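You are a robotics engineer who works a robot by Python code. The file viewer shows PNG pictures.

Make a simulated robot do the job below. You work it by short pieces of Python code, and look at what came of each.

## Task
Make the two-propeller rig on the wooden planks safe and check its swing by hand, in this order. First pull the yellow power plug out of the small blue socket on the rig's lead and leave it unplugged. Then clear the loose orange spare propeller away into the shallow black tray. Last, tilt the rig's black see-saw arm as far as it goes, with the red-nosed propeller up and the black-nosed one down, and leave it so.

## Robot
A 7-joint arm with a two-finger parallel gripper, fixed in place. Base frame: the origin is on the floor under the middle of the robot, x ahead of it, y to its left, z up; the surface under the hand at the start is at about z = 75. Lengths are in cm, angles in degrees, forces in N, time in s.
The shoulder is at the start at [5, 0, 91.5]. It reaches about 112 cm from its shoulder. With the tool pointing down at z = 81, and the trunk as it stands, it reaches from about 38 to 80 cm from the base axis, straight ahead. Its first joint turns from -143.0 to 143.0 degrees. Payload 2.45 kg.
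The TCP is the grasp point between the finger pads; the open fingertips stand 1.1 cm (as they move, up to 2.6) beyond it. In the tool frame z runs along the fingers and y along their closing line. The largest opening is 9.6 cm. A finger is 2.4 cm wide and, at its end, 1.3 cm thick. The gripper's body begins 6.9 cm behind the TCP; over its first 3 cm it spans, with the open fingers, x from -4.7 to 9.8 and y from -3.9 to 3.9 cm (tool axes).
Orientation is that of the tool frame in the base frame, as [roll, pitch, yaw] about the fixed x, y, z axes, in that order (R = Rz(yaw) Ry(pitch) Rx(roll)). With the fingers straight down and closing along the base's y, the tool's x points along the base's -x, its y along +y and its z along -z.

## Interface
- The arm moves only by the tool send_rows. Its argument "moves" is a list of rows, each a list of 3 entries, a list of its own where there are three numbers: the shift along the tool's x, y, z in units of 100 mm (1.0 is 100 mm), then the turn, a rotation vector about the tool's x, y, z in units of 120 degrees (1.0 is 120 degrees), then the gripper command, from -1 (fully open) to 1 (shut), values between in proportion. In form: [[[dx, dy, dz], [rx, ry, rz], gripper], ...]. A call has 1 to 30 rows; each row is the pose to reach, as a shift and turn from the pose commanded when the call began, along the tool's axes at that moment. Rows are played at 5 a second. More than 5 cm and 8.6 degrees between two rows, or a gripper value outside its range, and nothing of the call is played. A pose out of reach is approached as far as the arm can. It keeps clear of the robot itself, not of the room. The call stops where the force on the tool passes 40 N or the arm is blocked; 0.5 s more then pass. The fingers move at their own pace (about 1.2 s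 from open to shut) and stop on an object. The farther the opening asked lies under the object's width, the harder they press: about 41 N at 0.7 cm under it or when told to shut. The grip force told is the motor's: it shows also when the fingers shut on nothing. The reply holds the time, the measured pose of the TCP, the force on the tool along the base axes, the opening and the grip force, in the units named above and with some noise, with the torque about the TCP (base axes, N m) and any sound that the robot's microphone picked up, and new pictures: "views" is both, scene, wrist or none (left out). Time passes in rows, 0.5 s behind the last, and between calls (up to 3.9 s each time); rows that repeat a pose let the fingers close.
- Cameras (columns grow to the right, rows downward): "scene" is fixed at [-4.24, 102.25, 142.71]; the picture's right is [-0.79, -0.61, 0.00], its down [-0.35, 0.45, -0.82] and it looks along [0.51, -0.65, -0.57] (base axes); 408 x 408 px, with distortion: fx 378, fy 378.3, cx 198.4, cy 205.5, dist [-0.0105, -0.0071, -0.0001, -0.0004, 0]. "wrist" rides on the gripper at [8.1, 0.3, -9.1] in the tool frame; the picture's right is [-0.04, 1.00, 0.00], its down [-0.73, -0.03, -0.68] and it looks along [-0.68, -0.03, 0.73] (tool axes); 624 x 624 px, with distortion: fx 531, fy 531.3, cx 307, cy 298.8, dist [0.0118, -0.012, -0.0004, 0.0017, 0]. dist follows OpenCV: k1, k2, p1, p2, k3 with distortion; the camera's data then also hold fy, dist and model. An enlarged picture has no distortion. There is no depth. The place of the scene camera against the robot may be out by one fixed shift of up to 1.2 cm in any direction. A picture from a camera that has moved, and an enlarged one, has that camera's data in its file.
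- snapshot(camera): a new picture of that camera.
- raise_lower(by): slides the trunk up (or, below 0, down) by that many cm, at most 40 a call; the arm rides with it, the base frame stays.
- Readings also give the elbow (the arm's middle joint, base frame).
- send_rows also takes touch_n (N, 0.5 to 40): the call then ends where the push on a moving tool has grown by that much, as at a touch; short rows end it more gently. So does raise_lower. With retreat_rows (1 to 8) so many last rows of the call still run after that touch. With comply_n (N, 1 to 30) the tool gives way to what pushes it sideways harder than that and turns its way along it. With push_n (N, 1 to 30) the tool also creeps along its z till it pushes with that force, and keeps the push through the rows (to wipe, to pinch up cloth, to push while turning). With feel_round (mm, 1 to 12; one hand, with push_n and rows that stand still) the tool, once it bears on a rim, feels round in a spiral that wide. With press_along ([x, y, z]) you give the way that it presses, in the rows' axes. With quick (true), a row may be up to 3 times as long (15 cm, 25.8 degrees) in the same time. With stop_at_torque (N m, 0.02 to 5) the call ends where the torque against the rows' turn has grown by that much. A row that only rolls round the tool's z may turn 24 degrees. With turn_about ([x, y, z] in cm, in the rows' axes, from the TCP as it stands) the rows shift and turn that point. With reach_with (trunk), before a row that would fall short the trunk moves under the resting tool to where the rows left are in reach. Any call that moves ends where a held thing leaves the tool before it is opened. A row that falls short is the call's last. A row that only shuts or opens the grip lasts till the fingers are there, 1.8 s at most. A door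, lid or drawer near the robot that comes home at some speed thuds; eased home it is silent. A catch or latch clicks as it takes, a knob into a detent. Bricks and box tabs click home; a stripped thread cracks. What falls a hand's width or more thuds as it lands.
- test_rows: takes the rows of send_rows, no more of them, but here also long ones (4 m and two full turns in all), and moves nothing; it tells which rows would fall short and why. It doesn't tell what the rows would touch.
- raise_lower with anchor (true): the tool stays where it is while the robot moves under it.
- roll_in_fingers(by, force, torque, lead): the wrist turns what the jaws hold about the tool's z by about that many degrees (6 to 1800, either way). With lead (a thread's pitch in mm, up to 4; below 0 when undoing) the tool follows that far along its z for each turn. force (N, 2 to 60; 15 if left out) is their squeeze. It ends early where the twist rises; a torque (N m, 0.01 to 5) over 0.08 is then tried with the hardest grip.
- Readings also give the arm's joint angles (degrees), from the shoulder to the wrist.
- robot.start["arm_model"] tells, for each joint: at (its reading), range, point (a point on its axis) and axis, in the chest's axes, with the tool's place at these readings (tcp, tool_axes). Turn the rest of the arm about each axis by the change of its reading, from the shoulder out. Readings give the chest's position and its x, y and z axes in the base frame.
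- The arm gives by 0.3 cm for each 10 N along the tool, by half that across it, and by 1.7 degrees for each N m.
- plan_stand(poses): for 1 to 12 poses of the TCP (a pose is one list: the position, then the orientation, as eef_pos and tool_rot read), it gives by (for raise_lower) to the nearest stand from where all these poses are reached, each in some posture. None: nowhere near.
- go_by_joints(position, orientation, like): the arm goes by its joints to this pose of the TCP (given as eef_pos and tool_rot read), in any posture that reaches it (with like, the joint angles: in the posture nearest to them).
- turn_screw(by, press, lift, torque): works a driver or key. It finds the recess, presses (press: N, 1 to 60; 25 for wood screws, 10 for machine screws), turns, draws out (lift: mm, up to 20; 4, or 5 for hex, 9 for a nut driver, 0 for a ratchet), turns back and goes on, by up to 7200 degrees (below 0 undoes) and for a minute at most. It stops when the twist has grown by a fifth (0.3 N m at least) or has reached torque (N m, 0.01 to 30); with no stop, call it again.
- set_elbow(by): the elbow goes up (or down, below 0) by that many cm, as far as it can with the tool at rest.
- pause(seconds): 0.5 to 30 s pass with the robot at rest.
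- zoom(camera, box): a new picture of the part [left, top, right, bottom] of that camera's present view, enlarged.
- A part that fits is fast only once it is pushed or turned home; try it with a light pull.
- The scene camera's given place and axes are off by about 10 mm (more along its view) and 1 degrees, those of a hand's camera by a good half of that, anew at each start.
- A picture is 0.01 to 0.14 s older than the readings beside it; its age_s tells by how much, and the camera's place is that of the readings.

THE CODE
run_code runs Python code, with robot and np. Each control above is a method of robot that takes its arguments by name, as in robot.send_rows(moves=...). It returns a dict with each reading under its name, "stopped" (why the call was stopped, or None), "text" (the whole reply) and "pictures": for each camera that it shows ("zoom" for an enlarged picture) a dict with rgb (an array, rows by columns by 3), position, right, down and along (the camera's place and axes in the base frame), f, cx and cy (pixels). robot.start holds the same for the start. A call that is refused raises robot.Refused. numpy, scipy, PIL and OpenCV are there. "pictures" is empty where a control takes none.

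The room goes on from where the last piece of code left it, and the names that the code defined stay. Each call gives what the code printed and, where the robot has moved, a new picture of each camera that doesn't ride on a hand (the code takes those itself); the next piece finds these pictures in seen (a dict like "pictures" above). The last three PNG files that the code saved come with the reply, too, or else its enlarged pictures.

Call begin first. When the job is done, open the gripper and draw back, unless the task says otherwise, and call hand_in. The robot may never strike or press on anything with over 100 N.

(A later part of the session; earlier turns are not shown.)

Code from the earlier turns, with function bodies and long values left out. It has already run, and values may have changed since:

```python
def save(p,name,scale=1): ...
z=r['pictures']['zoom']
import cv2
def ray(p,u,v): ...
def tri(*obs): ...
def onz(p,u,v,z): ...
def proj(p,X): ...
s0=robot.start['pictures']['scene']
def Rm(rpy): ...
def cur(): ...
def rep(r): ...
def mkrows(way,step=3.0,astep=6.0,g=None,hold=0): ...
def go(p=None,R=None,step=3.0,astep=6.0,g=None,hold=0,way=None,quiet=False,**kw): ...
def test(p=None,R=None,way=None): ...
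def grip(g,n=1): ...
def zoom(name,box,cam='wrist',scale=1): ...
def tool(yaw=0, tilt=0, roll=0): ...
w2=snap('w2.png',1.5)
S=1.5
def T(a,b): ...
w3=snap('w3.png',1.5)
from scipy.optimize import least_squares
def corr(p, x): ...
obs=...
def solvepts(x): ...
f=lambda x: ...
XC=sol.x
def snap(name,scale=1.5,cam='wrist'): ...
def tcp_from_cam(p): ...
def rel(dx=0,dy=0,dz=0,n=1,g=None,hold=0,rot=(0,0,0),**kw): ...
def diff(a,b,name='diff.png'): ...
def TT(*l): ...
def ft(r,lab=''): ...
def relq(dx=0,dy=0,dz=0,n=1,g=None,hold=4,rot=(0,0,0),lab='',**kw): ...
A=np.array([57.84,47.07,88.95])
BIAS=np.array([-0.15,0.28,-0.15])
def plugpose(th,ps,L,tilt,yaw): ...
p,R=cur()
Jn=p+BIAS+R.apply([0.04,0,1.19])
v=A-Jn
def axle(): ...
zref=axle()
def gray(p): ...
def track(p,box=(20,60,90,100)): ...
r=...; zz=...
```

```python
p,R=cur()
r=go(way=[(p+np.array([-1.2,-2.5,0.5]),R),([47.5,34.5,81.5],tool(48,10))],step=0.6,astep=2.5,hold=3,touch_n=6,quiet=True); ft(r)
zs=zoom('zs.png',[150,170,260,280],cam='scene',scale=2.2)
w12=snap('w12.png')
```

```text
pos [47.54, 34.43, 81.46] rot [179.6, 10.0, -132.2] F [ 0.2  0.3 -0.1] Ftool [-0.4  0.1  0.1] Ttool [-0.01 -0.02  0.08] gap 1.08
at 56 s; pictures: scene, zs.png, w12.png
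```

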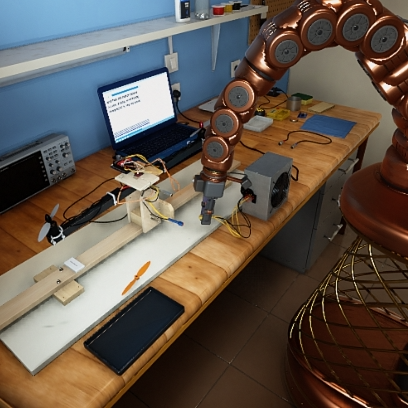

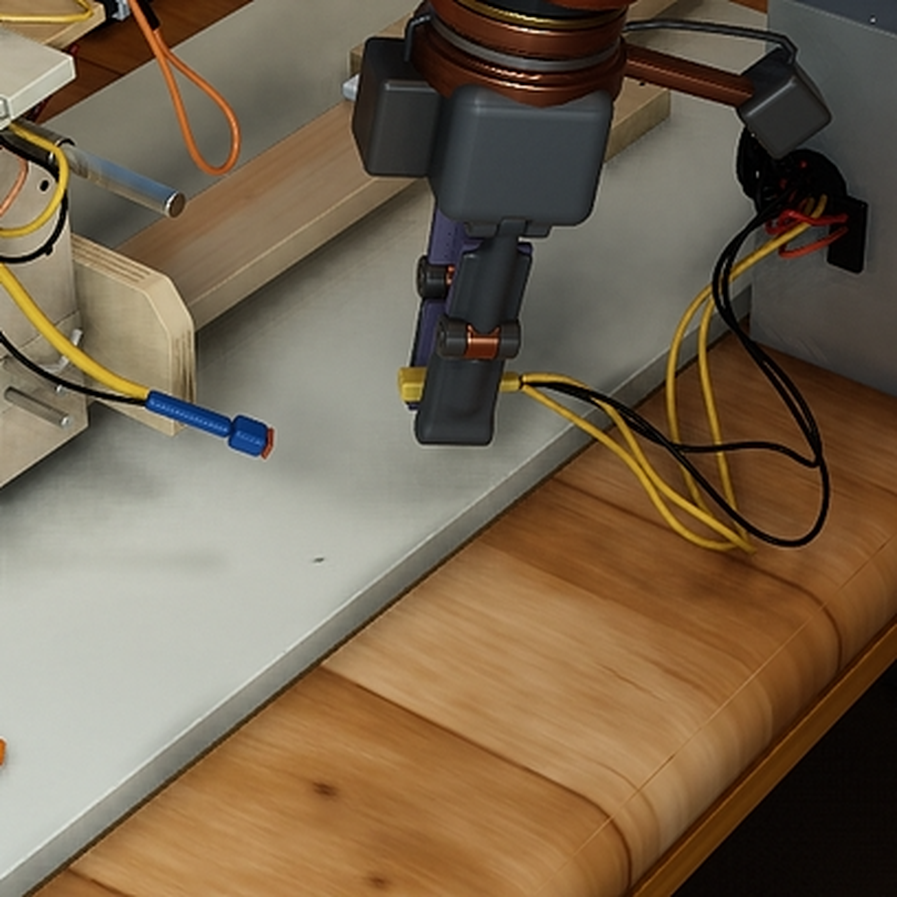

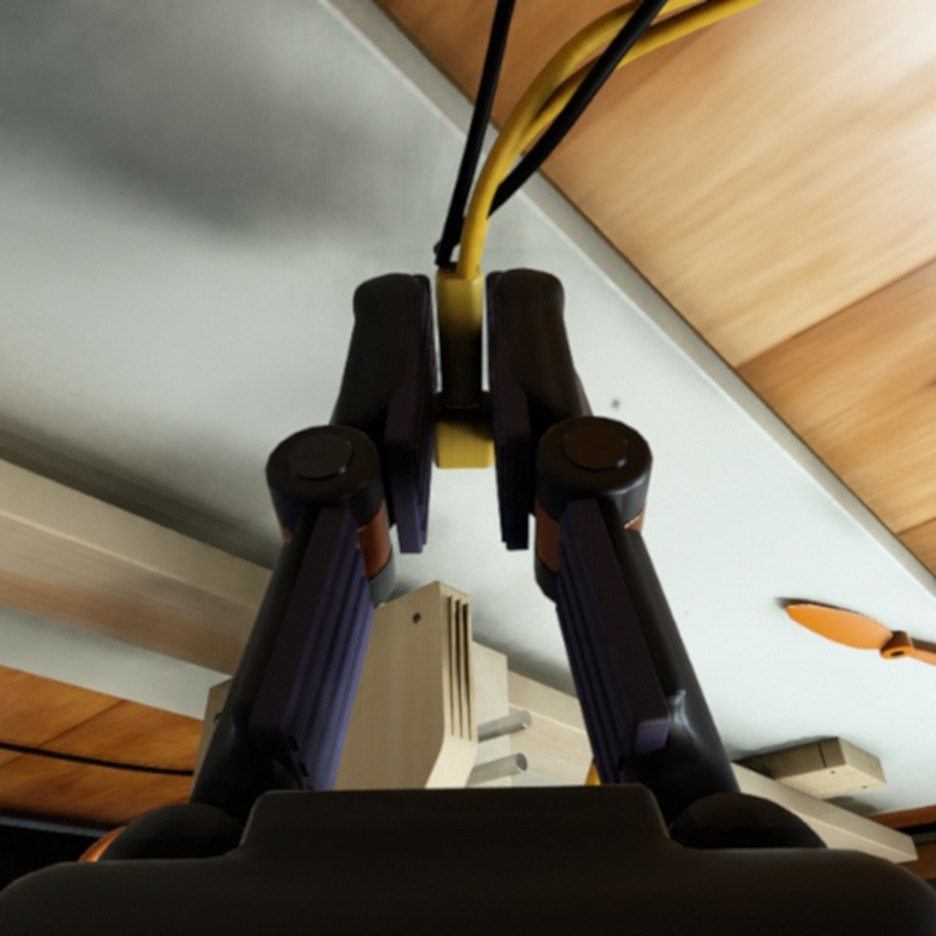

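```python
r=go([48.8,34.5,80.2],tool(45,0),step=0.6,astep=2.5,hold=2,touch_n=6,quiet=True); ft(r)
r=relq(0,0,2.5,n=20,hold=0,touch_n=2.5,lab='down')
```

```text
pos [48.64, 34.25, 80.37] rot [-179.9, 0.1, -135.0] F [0.1 0.3 0.1] Ftool [-0.3  0.1 -0.1] Ttool [-0.02 -0.05  0.05] gap 1.08  
down pos [48.67, 34.48, 79.19] rot [-179.9, 0.2, -135.0] F [0.2 0.5 0.4] Ftool [-0.5  0.2 -0.4] Ttool [-0.06  0.03  0.05] gap 1.08 stopped in row 11: the force on the tool changed by as much as was asked; the commanded pose now lies on the row's line, as far along as the tool got
at 65 s; pictures: scene
```

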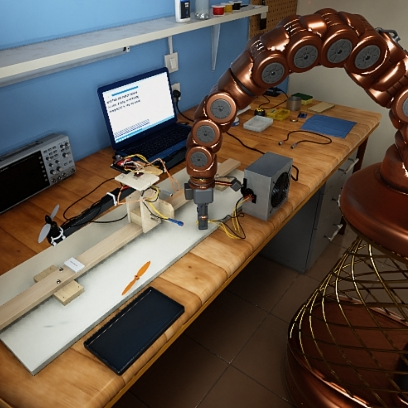

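```python
r=relq(0,0,0.15,n=2,hold=4,lab='check')
zs=zoom('zs.png',[180,195,240,255],cam='scene',scale=2)
```

```text
check pos [48.75, 34.38, 79.2] rot [-179.9, 0.1, -134.9] F [ 0.2 -0.5  3.3] Ftool [ 0.2 -0.5 -3.3] Ttool [-0.01  0.04  0.05] gap 1.08
at 70 s; pictures: scene, zs.png
```

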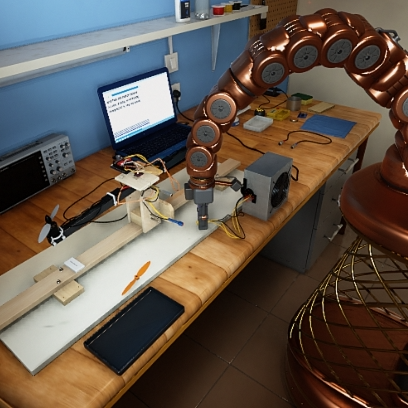

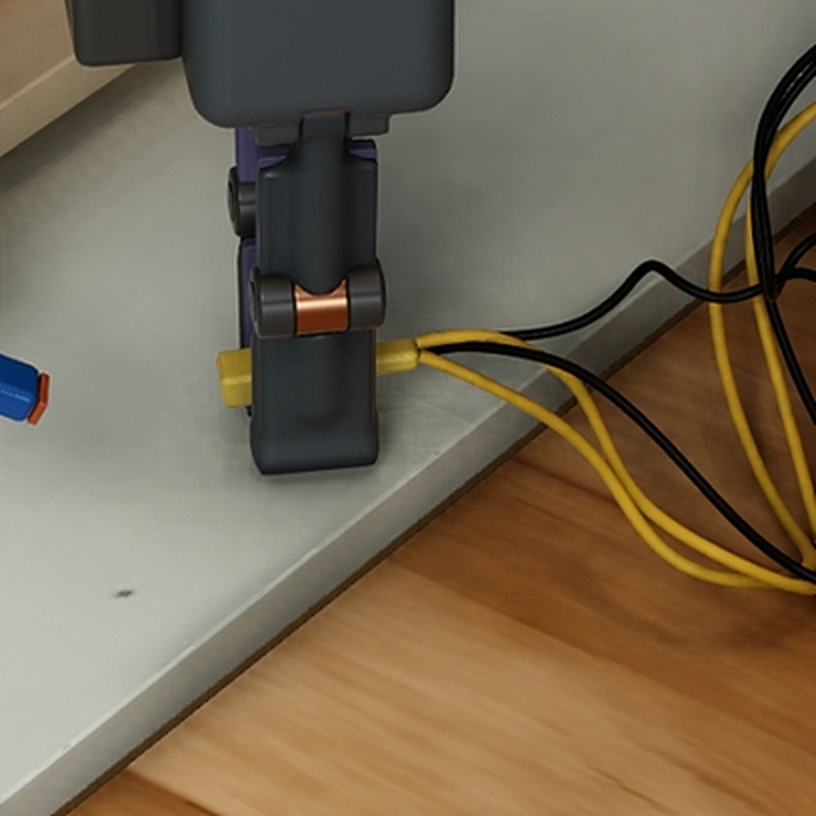

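```python
r=relq(0,0,-0.2,n=1,hold=1,lab='ease')
grip(0.72,2); grip(0.6,2); grip(0.35,2)
w13=snap('w13.png')
p,R=cur()
r=go(way=[(p+np.array([0,0,4]),R),([43,34,94],R)],step=1.5,hold=2,quiet=True); ft(r)
w14=snap('w14.png')
zs=zoom('zs.png',[150,170,260,280],cam='scene',scale=2.2)
```

```text
ease pos [48.78, 34.46, 79.15] rot [-179.9, 0.3, -135.0] F [ 0.  -0.9 -0.5] Ftool [ 0.6 -0.6  0.5] Ttool [-0.02 -0.04  0.05] gap 1.08  
t 72.5 pos [48.77, 34.5, 79.14] rot [-179.9, 0.3, -135.0] F [0.4, 0.5, -0.6] T [-0.04, 0.0, 0.01] gap 1.4 gf 0.8 stop None
    mean force: [0.12, 0.29, 0.17]
    joint angles: [-24.1, 17.0, -14.9, 21.1, 26.8, 14.6, -16.9]
    elbow: [35.99, 27.69, 122.85]
    joints allow a turn about the tool's z of: [190.0, -170.0]
t 73.3 pos [48.71, 34.34, 79.43] rot [-179.8, 0.3, -135.0] F [-0.2, -0.4, -0.1] T [-0.02, 0.04, 0.01] gap 1.88 gf 0.0 stop None
    mean force: [0.1, 0.06, -0.08]
    joint angles: [-24.2, 17.0, -14.9, 21.2, 26.8, 14.5, -17.0]
    elbow: [35.96, 27.55, 122.77]
    joints allow a turn about the tool's z of: [190.0, -170.0]
t 74.1 pos [48.71, 34.35, 79.42] rot [-179.8, 0.2, -135.0] F [-0.1, -0.8, 0.6] T [0.01, 0.0, 0.02] gap 3.08 gf 0.1 stop None
    mean force: [-0.09, -0.17, 0.11]
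    joint angles: [-24.2, 17.0, -14.9, 21.2, 26.8, 14.5, -16.9]
    elbow: [35.96, 27.55, 122.77]
    joints allow a turn about the tool's z of: [190.0, -170.0]
 pos [43.04, 34.04, 93.99] rot [-179.8, 0.3, -135.0] F [-0.2  0.1  0.5] Ftool [ 0.1  0.2 -0.5] Ttool [0.   0.01 0.02] gap 3.08
at 77 s; pictures: scene, w13.png, w14.png, zs.png
```

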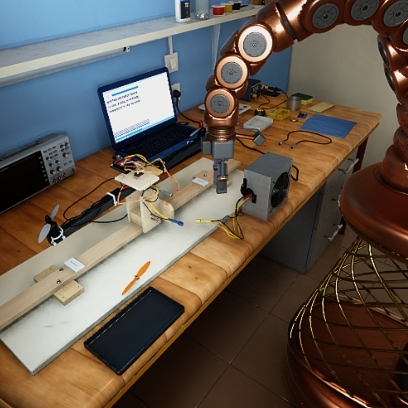

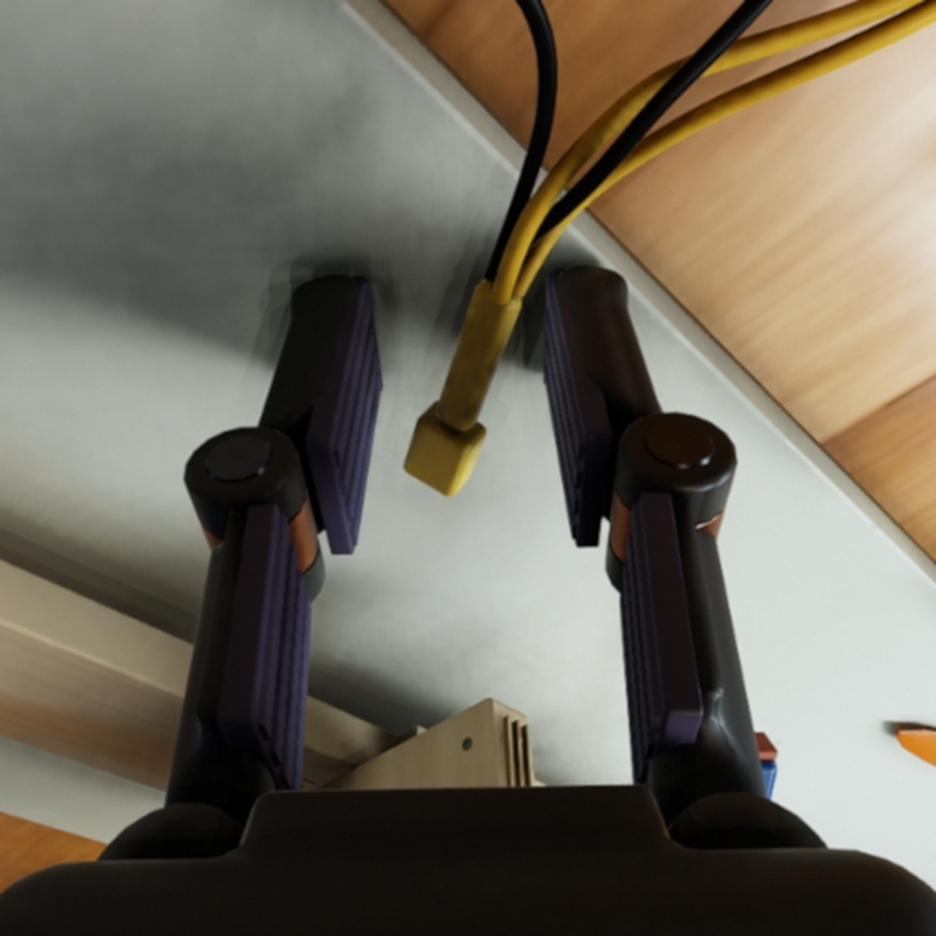

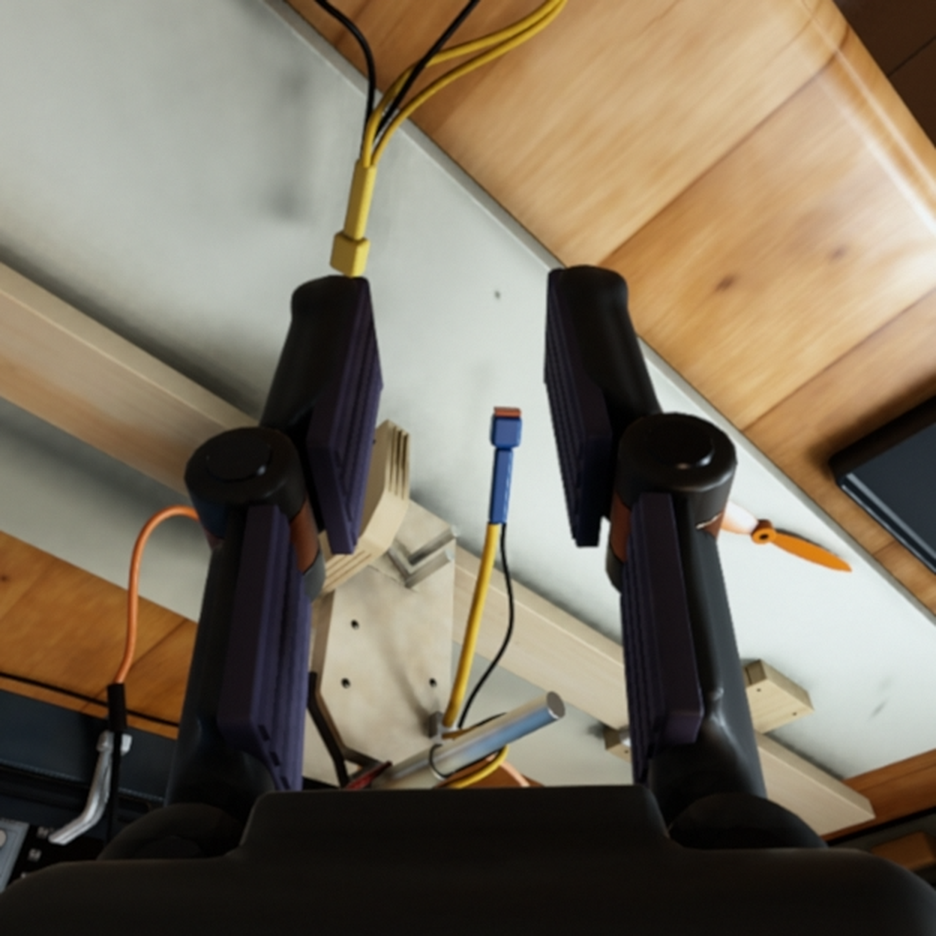

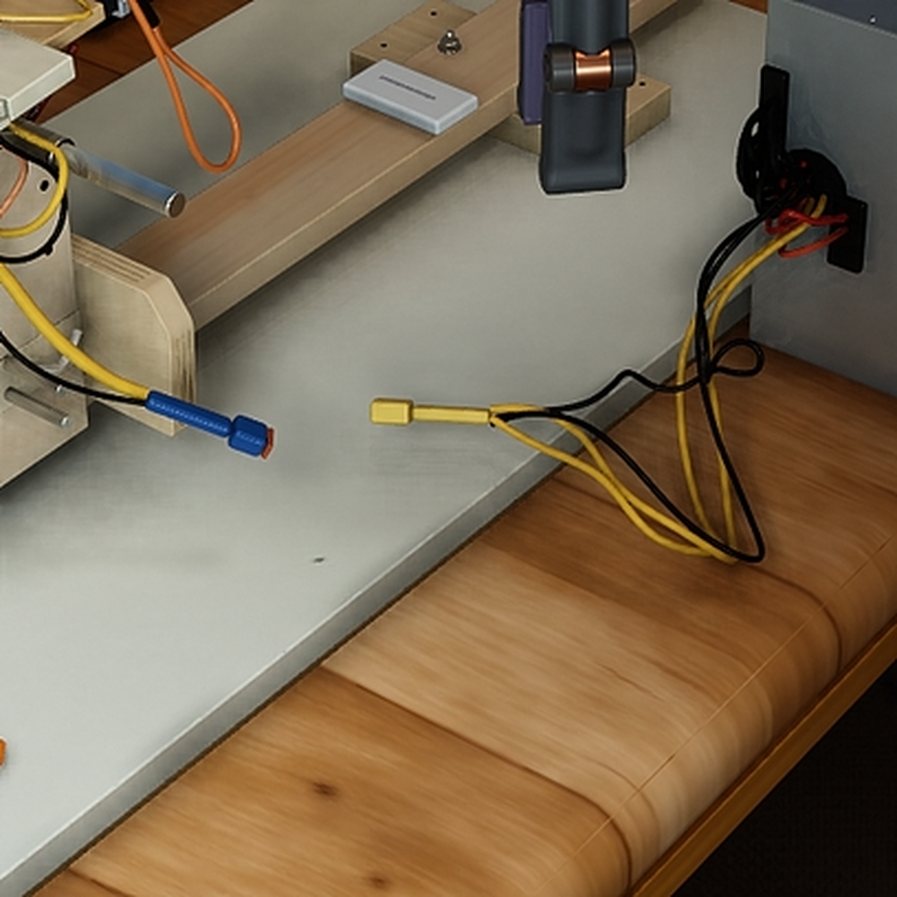

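```python
for pos in ([49.1,60.6,79.3],[39.5,70,78.3],[39.5,69,84],[49.1,60.6,90]):
    for yaw in (-77.5,102.5):
        print(pos,yaw,robot.plan_stand(poses=[pos+list(map(float,tool(yaw,0).as_euler('xyz',degrees=True)))])['text'])
test(way=[([40,50,100],tool(0,0)),([42,64,96],tool(-77.5,0))])
```

```text
[49.1, 60.6, 79.3] -77.5 by: 0.0
[49.1, 60.6, 79.3] 102.5 by: 0.0
[39.5, 70, 78.3] -77.5 by: None
[39.5, 70, 78.3] 102.5 by: None
[39.5, 69, 84] -77.5 by: None
[39.5, 69, 84] 102.5 by: None
[49.1, 60.6, 90] -77.5 by: None
[49.1, 60.6, 90] 102.5 by: None
would fall short: row 11 (row 11: joint 6 at its end (1 is at the shoulder); short by 1.4 cm and 7.0 degrees; the last pose is in reach with the trunk moved by 5.0 cm; with reach_with the robot looks for a place from which the rows are in reach)
at 77 s; pictures: scene
```

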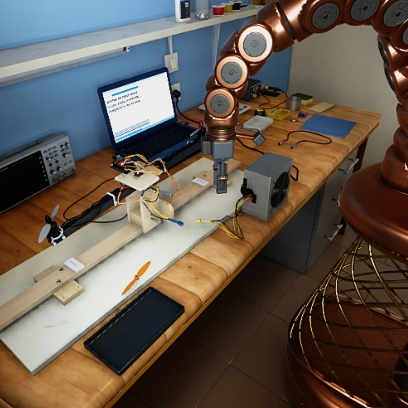

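```python
def ps(pos,R): return robot.plan_stand(poses=[list(map(float,pos))+list(map(float,R.as_euler('xyz',degrees=True)))])['text']
for tl in (-5,-10,-15,-20):
    print(tl,[ps(pos,tool(-77.5,tl)) for pos in ([49.1,60.3,79.3],[48,60.3,85],[40,69,84],[39.5,69.5,78.3])], [ps(pos,tool(-90,tl)) for pos in ([40,69,84],[39.5,69.5,78.3])])
test(way=[([40,50,100],tool(0,0)),([42,62,95],tool(-77.5,-12))])
```

```text
-5 ['by: 0.0', 'by: 0.0', 'by: None', 'by: None'] ['by: None', 'by: None']
-10 ['by: 0.0', 'by: 0.0', 'by: 0.0', 'by: 0.0'] ['by: 0.0', 'by: 0.0']
-15 ['by: 0.0', 'by: 0.0', 'by: 0.0', 'by: 0.0'] ['by: 0.0', 'by: 0.0']
-20 ['by: 0.0', 'by: 0.0', 'by: 0.0', 'by: 0.0'] ['by: 0.0', 'by: 0.0']
every row is in reach
at 77 s; pictures: scene
```

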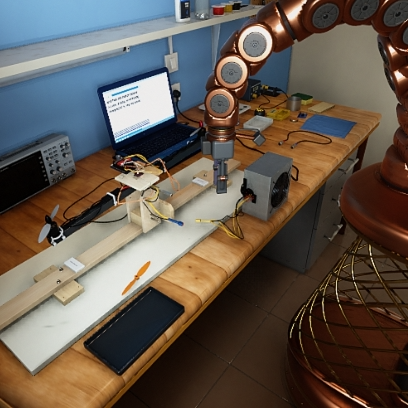

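```python
r=go(way=[([38,45,100],tool(10,0)),([38,55,99],tool(-40,-8)),([41,66,97],tool(-80,-25))],hold=3,g=-1); 
w15=snap('w15.png')
r=go([47.5,62,88],tool(-77.5,-10),hold=3,g=0.2)
w16=snap('w16.png')
```

```text
t 82.3 pos [40.71, 66.13, 96.66] rot [-179.8, -24.7, 100.3] F [-0.1, -0.1, -0.3] T [-0.01, 0.04, 0.04] gap 9.55 gf 0.0 stop None
    mean force: [0.08, 0.48, 0.01]
    joint angles: [-37.3, 20.2, -12.2, 8.4, 29.9, 22.1, 132.5]
    elbow: [31.84, 36.27, 125.59]
    joints allow a turn about the tool's z of: [40.0, -320.0]
t 83.9 pos [47.6, 61.76, 87.87] rot [-179.8, -10.2, 102.3] F [0.5, -0.5, 0.3] T [0.02, -0.01, 0.0] gap 3.79 gf 0.1 stop None
    mean force: [0.57, -0.15, -0.19]
    joint angles: [-36.6, 26.6, -10.5, 1.6, 10.9, 28.7, 135.2]
    elbow: [37.15, 37.61, 116.6]
    joints allow a turn about the tool's z of: [40.0, -310.0]
at 84 s; pictures: scene, w15.png, w16.png
```

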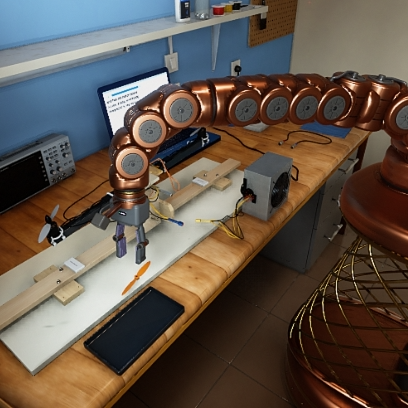

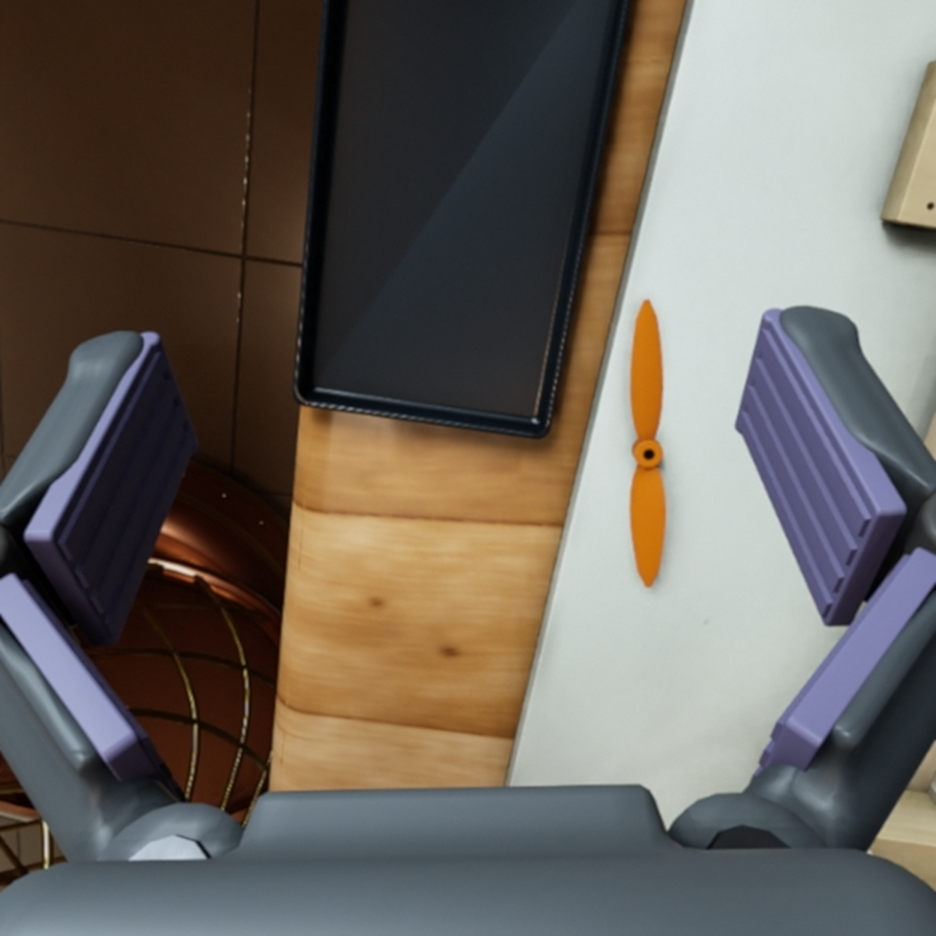

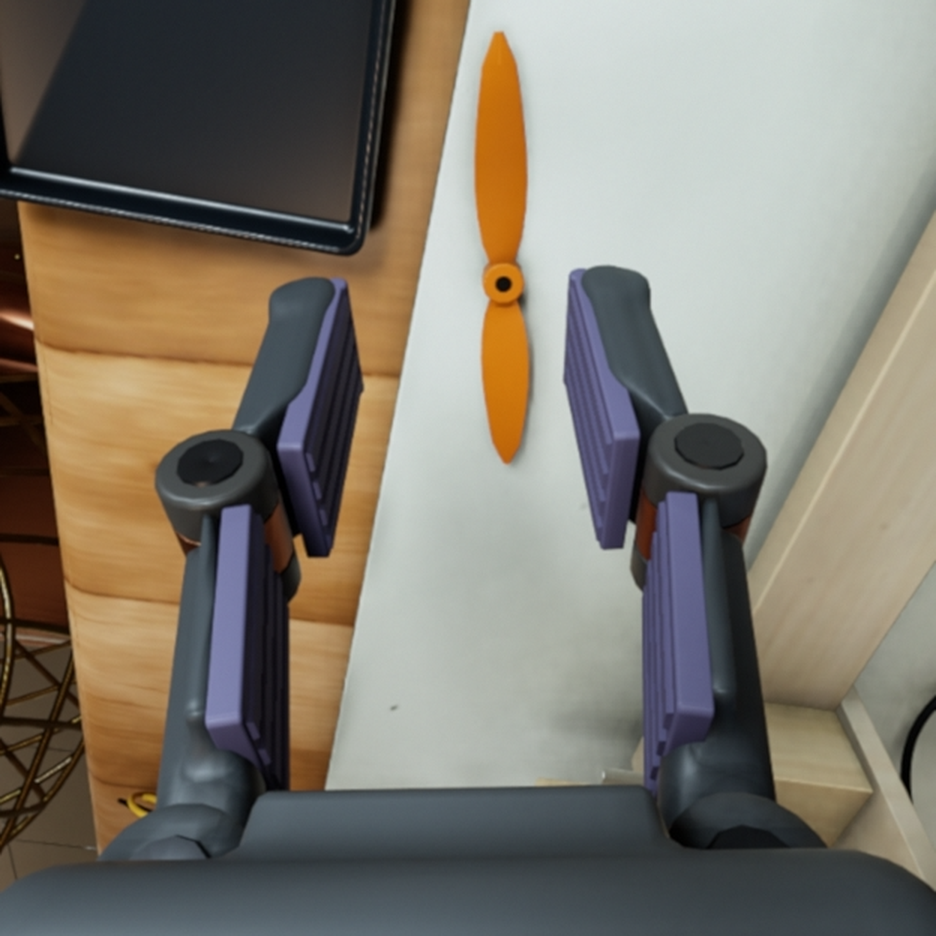

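```python
obs['k1']+=[(w15,376,602),(w14,837,252)]
obs['k2']+=[(w15,449,651),(w14,724,283)]
obs['tip1']+=[(w15,648,586),(w16,506,463)]
obs['tip2']+=[(w15,646,299),(w16,499,32),(w14,851,570)]
obs['hub']=[(w2,741,266),(w15,649,454),(w16,503,284),(w3,711,459),(w14,763,536)]
obs['spot']+=[(w16,393,707),(w14,497,294)]
sol=least_squares(f,XC,loss='soft_l1'); XC=sol.x; print(XC.round(2), np.sqrt(np.diag(np.linalg.inv(sol.jac.T@sol.jac))).round(2))
res,out2=solvepts(XC); print('rms',res.std())
for k in ['k1','k2','tip1','tip2','hub','spot','junc']: print(k,out2[k][0].round(2),np.round(out2[k][1],2))
print('two views',TT((w15,649,454),(w16,503,284)),TT((w15,648,586),(w16,506,463)),TT((w15,646,299),(w16,499,32)))
print('tray corner',TT((w15,545,434),(w16,355,250)))
c=corr(w15,XC)
for uv in [(547,435),(296,402),(630,0),(325,0)]: print('tray rim',onz(c,uv[0]/S,uv[1]/S,76.3))
for uv in [(332,424),(419,478),(165,570)]: print('tray scene',onz(z,uv[0]/1.5,uv[1]/1.5,77))
pt,Rt=tcp_from_cam(w16); print(pt, pt-cur()[0])
```

```text
[-0.11 -0.28  0.46  0.18  0.16 -0.83] [0.15 0.1  0.17 0.06 0.16 0.1 ]
rms 0.04617162235666453
k1 [38.36 50.51 75.  ] [0.09 0.2  0.04 0.09 0.08]
k2 [42.15 48.35 74.99] [0.07 0.19 0.02 0.04 0.1  0.02]
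tip1 [50.39 54.17 76.93] [0.13 0.08 0.03 0.06 0.06 0.11]
tip2 [47.66 66.62 76.99] [0.15 0.07 0.03 0.06 0.08 0.1 ]
hub [49.   60.42 77.31] [0.08 0.11 0.09 0.09 0.03]
spot [48.12 41.1  76.6 ] [0.15 0.04 0.05 0.1  0.07]
junc [47.53 41.74 81.9 ] [0.09 0.06 0.04 0.03]
two views (array([48.91, 60.57, 77.8 ]), [0.08, 0.08]) (array([50.29, 54.32, 77.19]), [0.08, 0.08]) (array([47.58, 66.68, 77.56]), [0.05, 0.05])
tray corner (array([44.67, 60.59, 77.06]), [0.07, 0.07])
tray rim [44.89 60.25 76.3 ]
tray rim [34.07 60.18 76.3 ]
tray rim [45.05 76.92 76.3 ]
tray rim [34.05 75.49 76.3 ]
tray scene [42.86 60.06 77.  ]
tray scene [32.5 60.  77. ]
tray scene [42.46 79.37 77.  ]
[47.47517944 61.92555716 87.80669845] [-0.12482056  0.16555716 -0.06330155]
at 84 s; pictures: none, as the robot has not moved
```

```python
Rp=tool(-77.6,-8)
r=go([49.16,60.0,81.3],Rp,step=1.5,hold=4,g=0.45,quiet=True); ft(r)
w17=snap('w17.png')
pt,Rt=tcp_from_cam(w17); print(pt, pt-cur()[0])
H=TT((w15,649,454),(w16,503,284),(w2,741,266))[0]
print(H,Rt.inv().apply(H-pt),proj(corr(w17,XC),H)*1.5)
```

```text
pos [49.17, 60.21, 81.35] rot [179.7, -7.8, 102.3] F [-0.2  0.  -0.6] Ftool [-0.  -0.2  0.7] Ttool [-0.    0.03  0.03] gap 2.62  
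[49.07325369 60.37162041 81.25668062] [-0.09674631  0.16162041 -0.09331938]
[48.96 60.46 77.42] [-0.40913203 -0.11155373  3.81587766] [451.35 315.  ]
at 86 s; pictures: scene, w17.png
```

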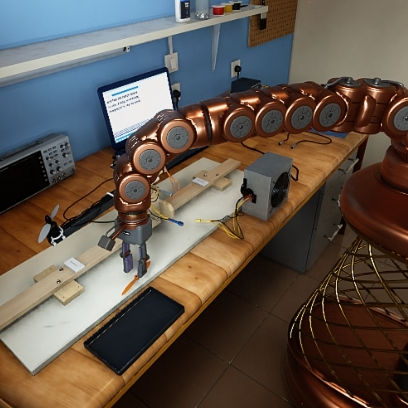

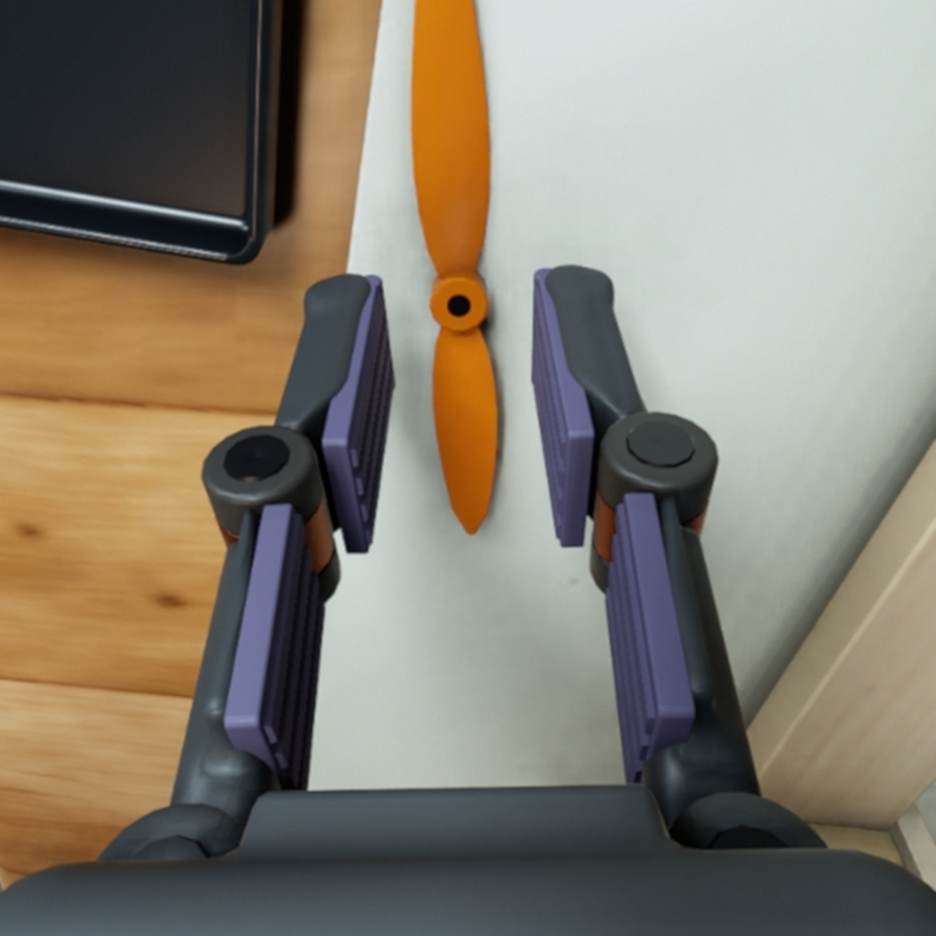

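```python
p,R=cur()
r=go(p+np.array([0,0,-2.5]),R,step=0.12,touch_n=2.5,quiet=True); ft(r)
r=relq(0,0,-0.08,n=1,hold=3,lab='ease')
w18=snap('w18.png')
```

```text
pos [49.16, 60.2, 79.34] rot [179.8, -7.8, 102.4] F [-0.8  0.3 -0.4] Ftool [ 0.4 -0.7  0.5] Ttool [ 0.04 -0.    0.02] gap 2.62 stopped in row 18: the force on the tool changed by as much as was asked; the commanded pose now lies on the row's line, as far along as the tool got 
ease pos [49.19, 60.19, 79.48] rot [179.8, -7.8, 102.4] F [ 0.4  0.1 -0.1] Ftool [0.  0.4 0.1] Ttool [-0.01  0.01  0.02] gap 2.62
at 91 s; pictures: scene, w18.png
```

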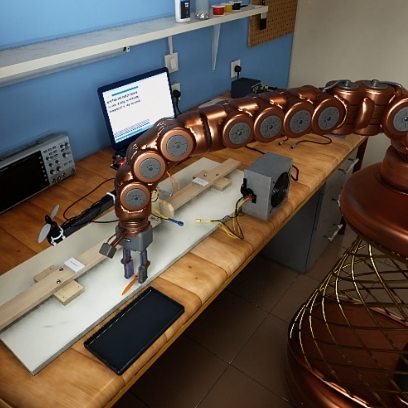

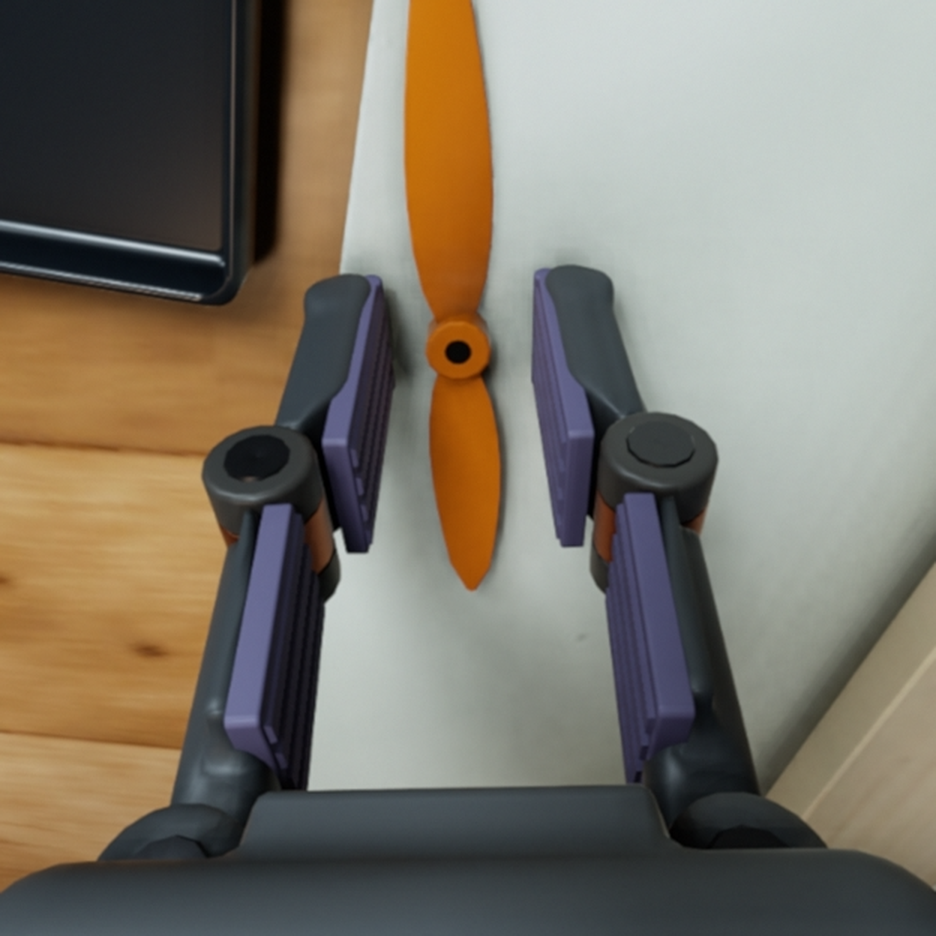

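```python
grip(0.68,1); grip(0.85,4)
w19=snap('w19.png')
p,R=cur()
r=go(p+np.array([0,0,3]),R,step=0.5,hold=2,quiet=True); ft(r); print(r['grasp_force'])
w20=snap('w20.png')
zs=zoom('zs.png',[90,220,190,320],cam='scene',scale=2.2)
```

```text
t 91.4 pos [49.11, 60.18, 79.54] rot [179.7, -7.8, 102.3] F [0.2, 0.1, 0.1] T [0.01, 0.0, -0.01] gap 1.46 gf 0.0 stop None
    mean force: [0.13, -0.14, -0.07]
    joint angles: [-36.4, 28.5, -10.3, 2.5, 7.1, 26.2, 133.5]
    elbow: [37.98, 37.86, 111.42]
    joints allow a turn about the tool's z of: [50.0, -310.0]
t 92.7 pos [49.14, 60.13, 79.5] rot [179.8, -7.7, 102.4] F [0.8, 0.2, 1.0] T [-0.02, -0.01, 0.01] gap 1.21 gf 19.3 stop None
    mean force: [-0.09, 0.06, 0.42]
    joint angles: [-36.4, 28.5, -10.3, 2.5, 7.0, 26.2, 133.5]
    elbow: [37.98, 37.86, 111.42]
    joints allow a turn about the tool's z of: [50.0, -310.0]
 pos [49.21, 60.09, 82.62] rot [179.8, -7.7, 102.4] F [-0.1 -0.3 -0.1] Ftool [-0.3 -0.2  0.1] Ttool [ 0.01  0.   -0.01] gap 1.21  
20.4
at 94 s; pictures: scene, w19.png, w20.png, zs.png
```

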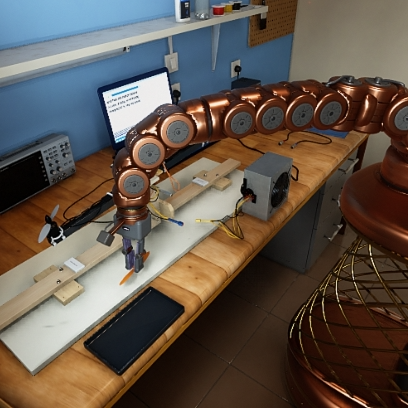

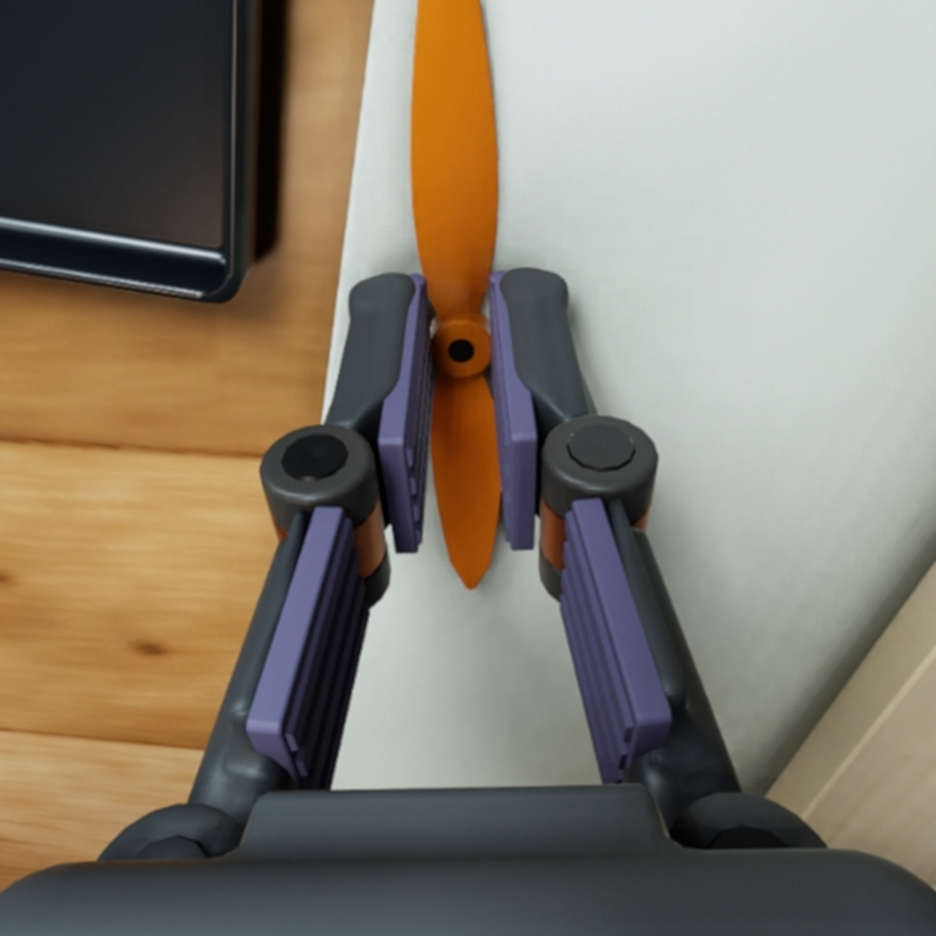

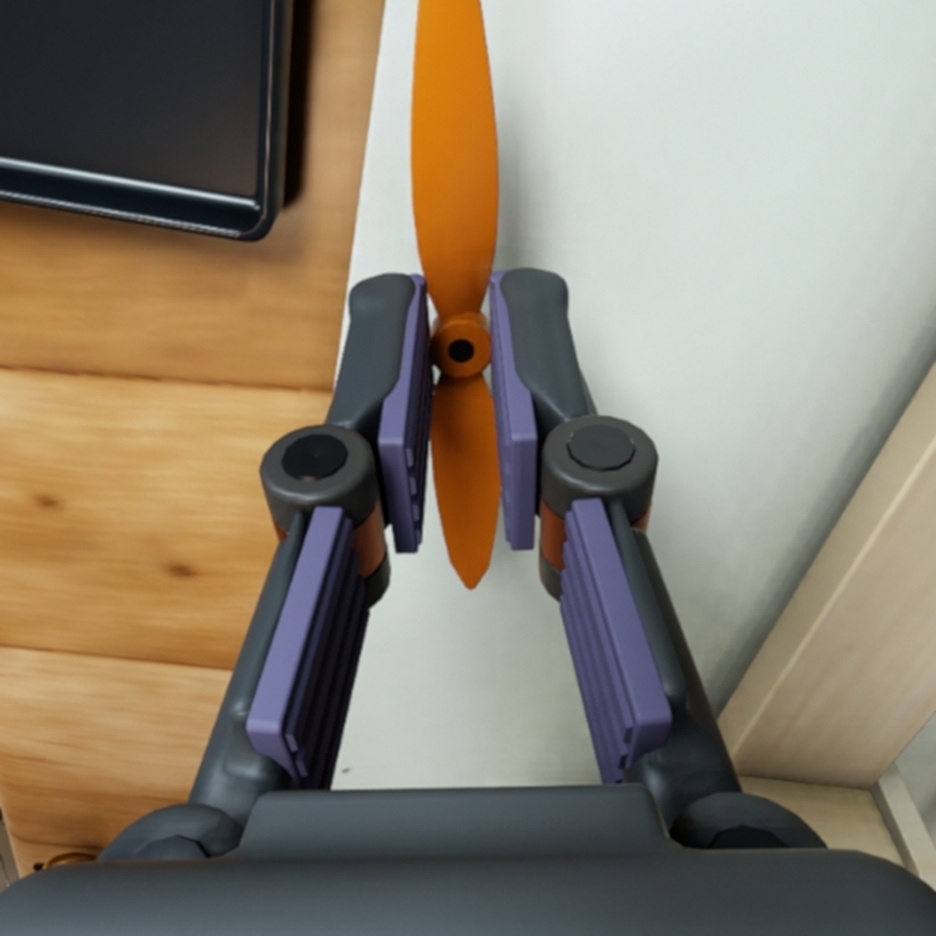

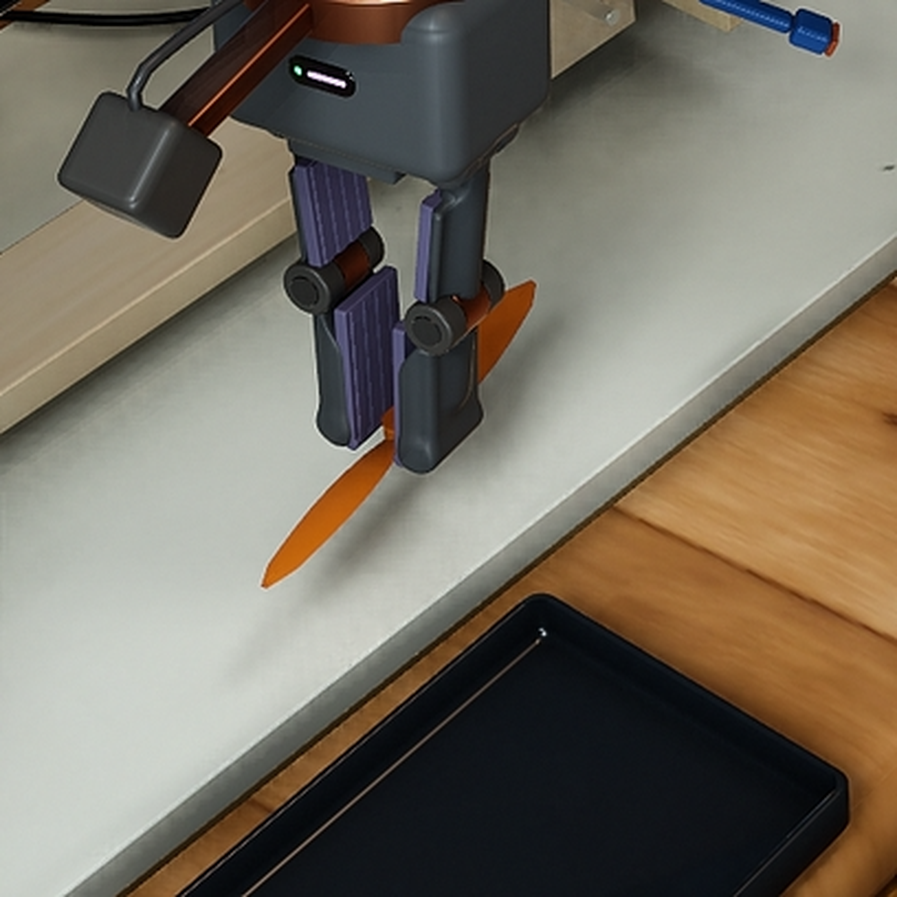

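```python
Rq=tool(-88,-10)
test(way=[([39.7,69.0,82],Rq),([39.7,69.0,77.8],Rq)])
r=go([39.7,69.0,82],Rq,step=1.2,hold=3,quiet=True); ft(r)
w21=snap('w21.png')
zs=zoom('zs.png',[75,260,195,380],cam='scene',scale=2.2)
```

```text
every row is in reach
 pos [39.68, 69.03, 82.05] rot [-180.0, -10.1, 92.1] F [-0.2  0.   0. ] Ftool [ 0.  -0.2  0. ] Ttool [0.01 0.   0.01] gap 1.21
at 98 s; pictures: scene, w21.png, zs.png
```

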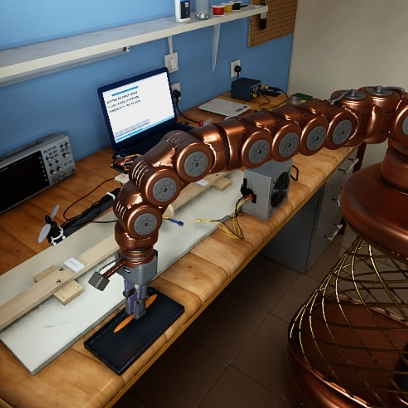

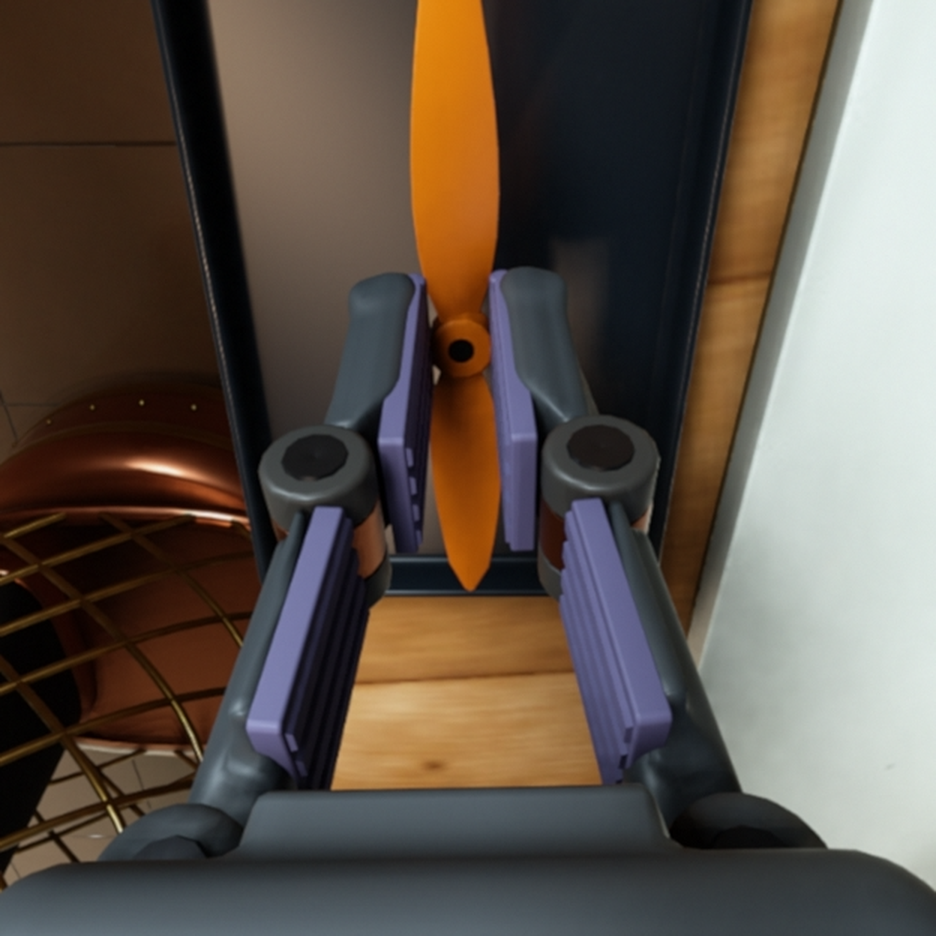

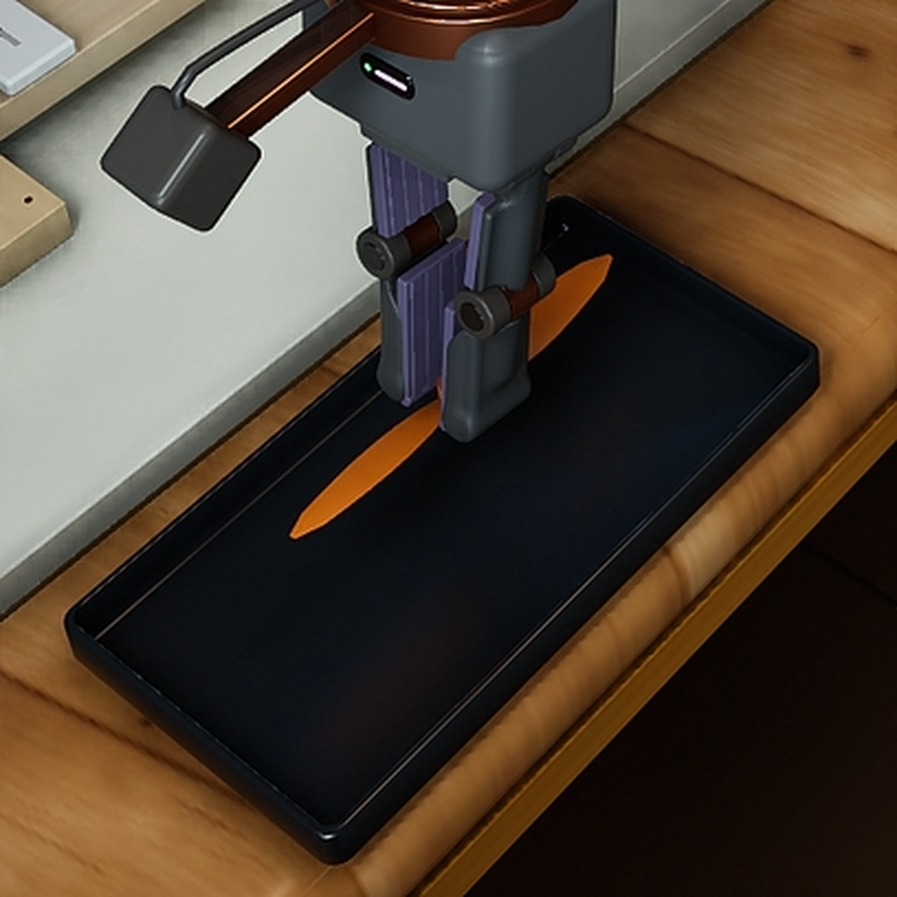

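```python
r=go([39.7,69.2,79.3],Rq,step=0.5,hold=1,touch_n=3,quiet=True); ft(r)
r=go([39.7,69.2,77.6],Rq,step=0.1,touch_n=2.5,quiet=True); ft(r)
zs=zoom('zs.png',[75,260,195,380],cam='scene',scale=2.2)
w22=snap('w22.png')
```

```text
pos [39.69, 69.18, 79.12] rot [-180.0, -10.1, 92.1] F [-0.1 -0.6  0.3] Ftool [-0.5 -0.1 -0.4] Ttool [ 0.02 -0.01 -0.01] gap 1.21  
 pos [39.69, 69.27, 78.21] rot [-180.0, -10.1, 92.1] F [-0.1 -0.4  0.2] Ftool [-0.4 -0.1 -0.3] Ttool [-0.   -0.01  0.02] gap 1.21 stopped in row 12: the force on the tool changed by as much as was asked; the commanded pose now lies on the row's line, as far along as the tool got
at 102 s; pictures: scene, zs.png, w22.png
```

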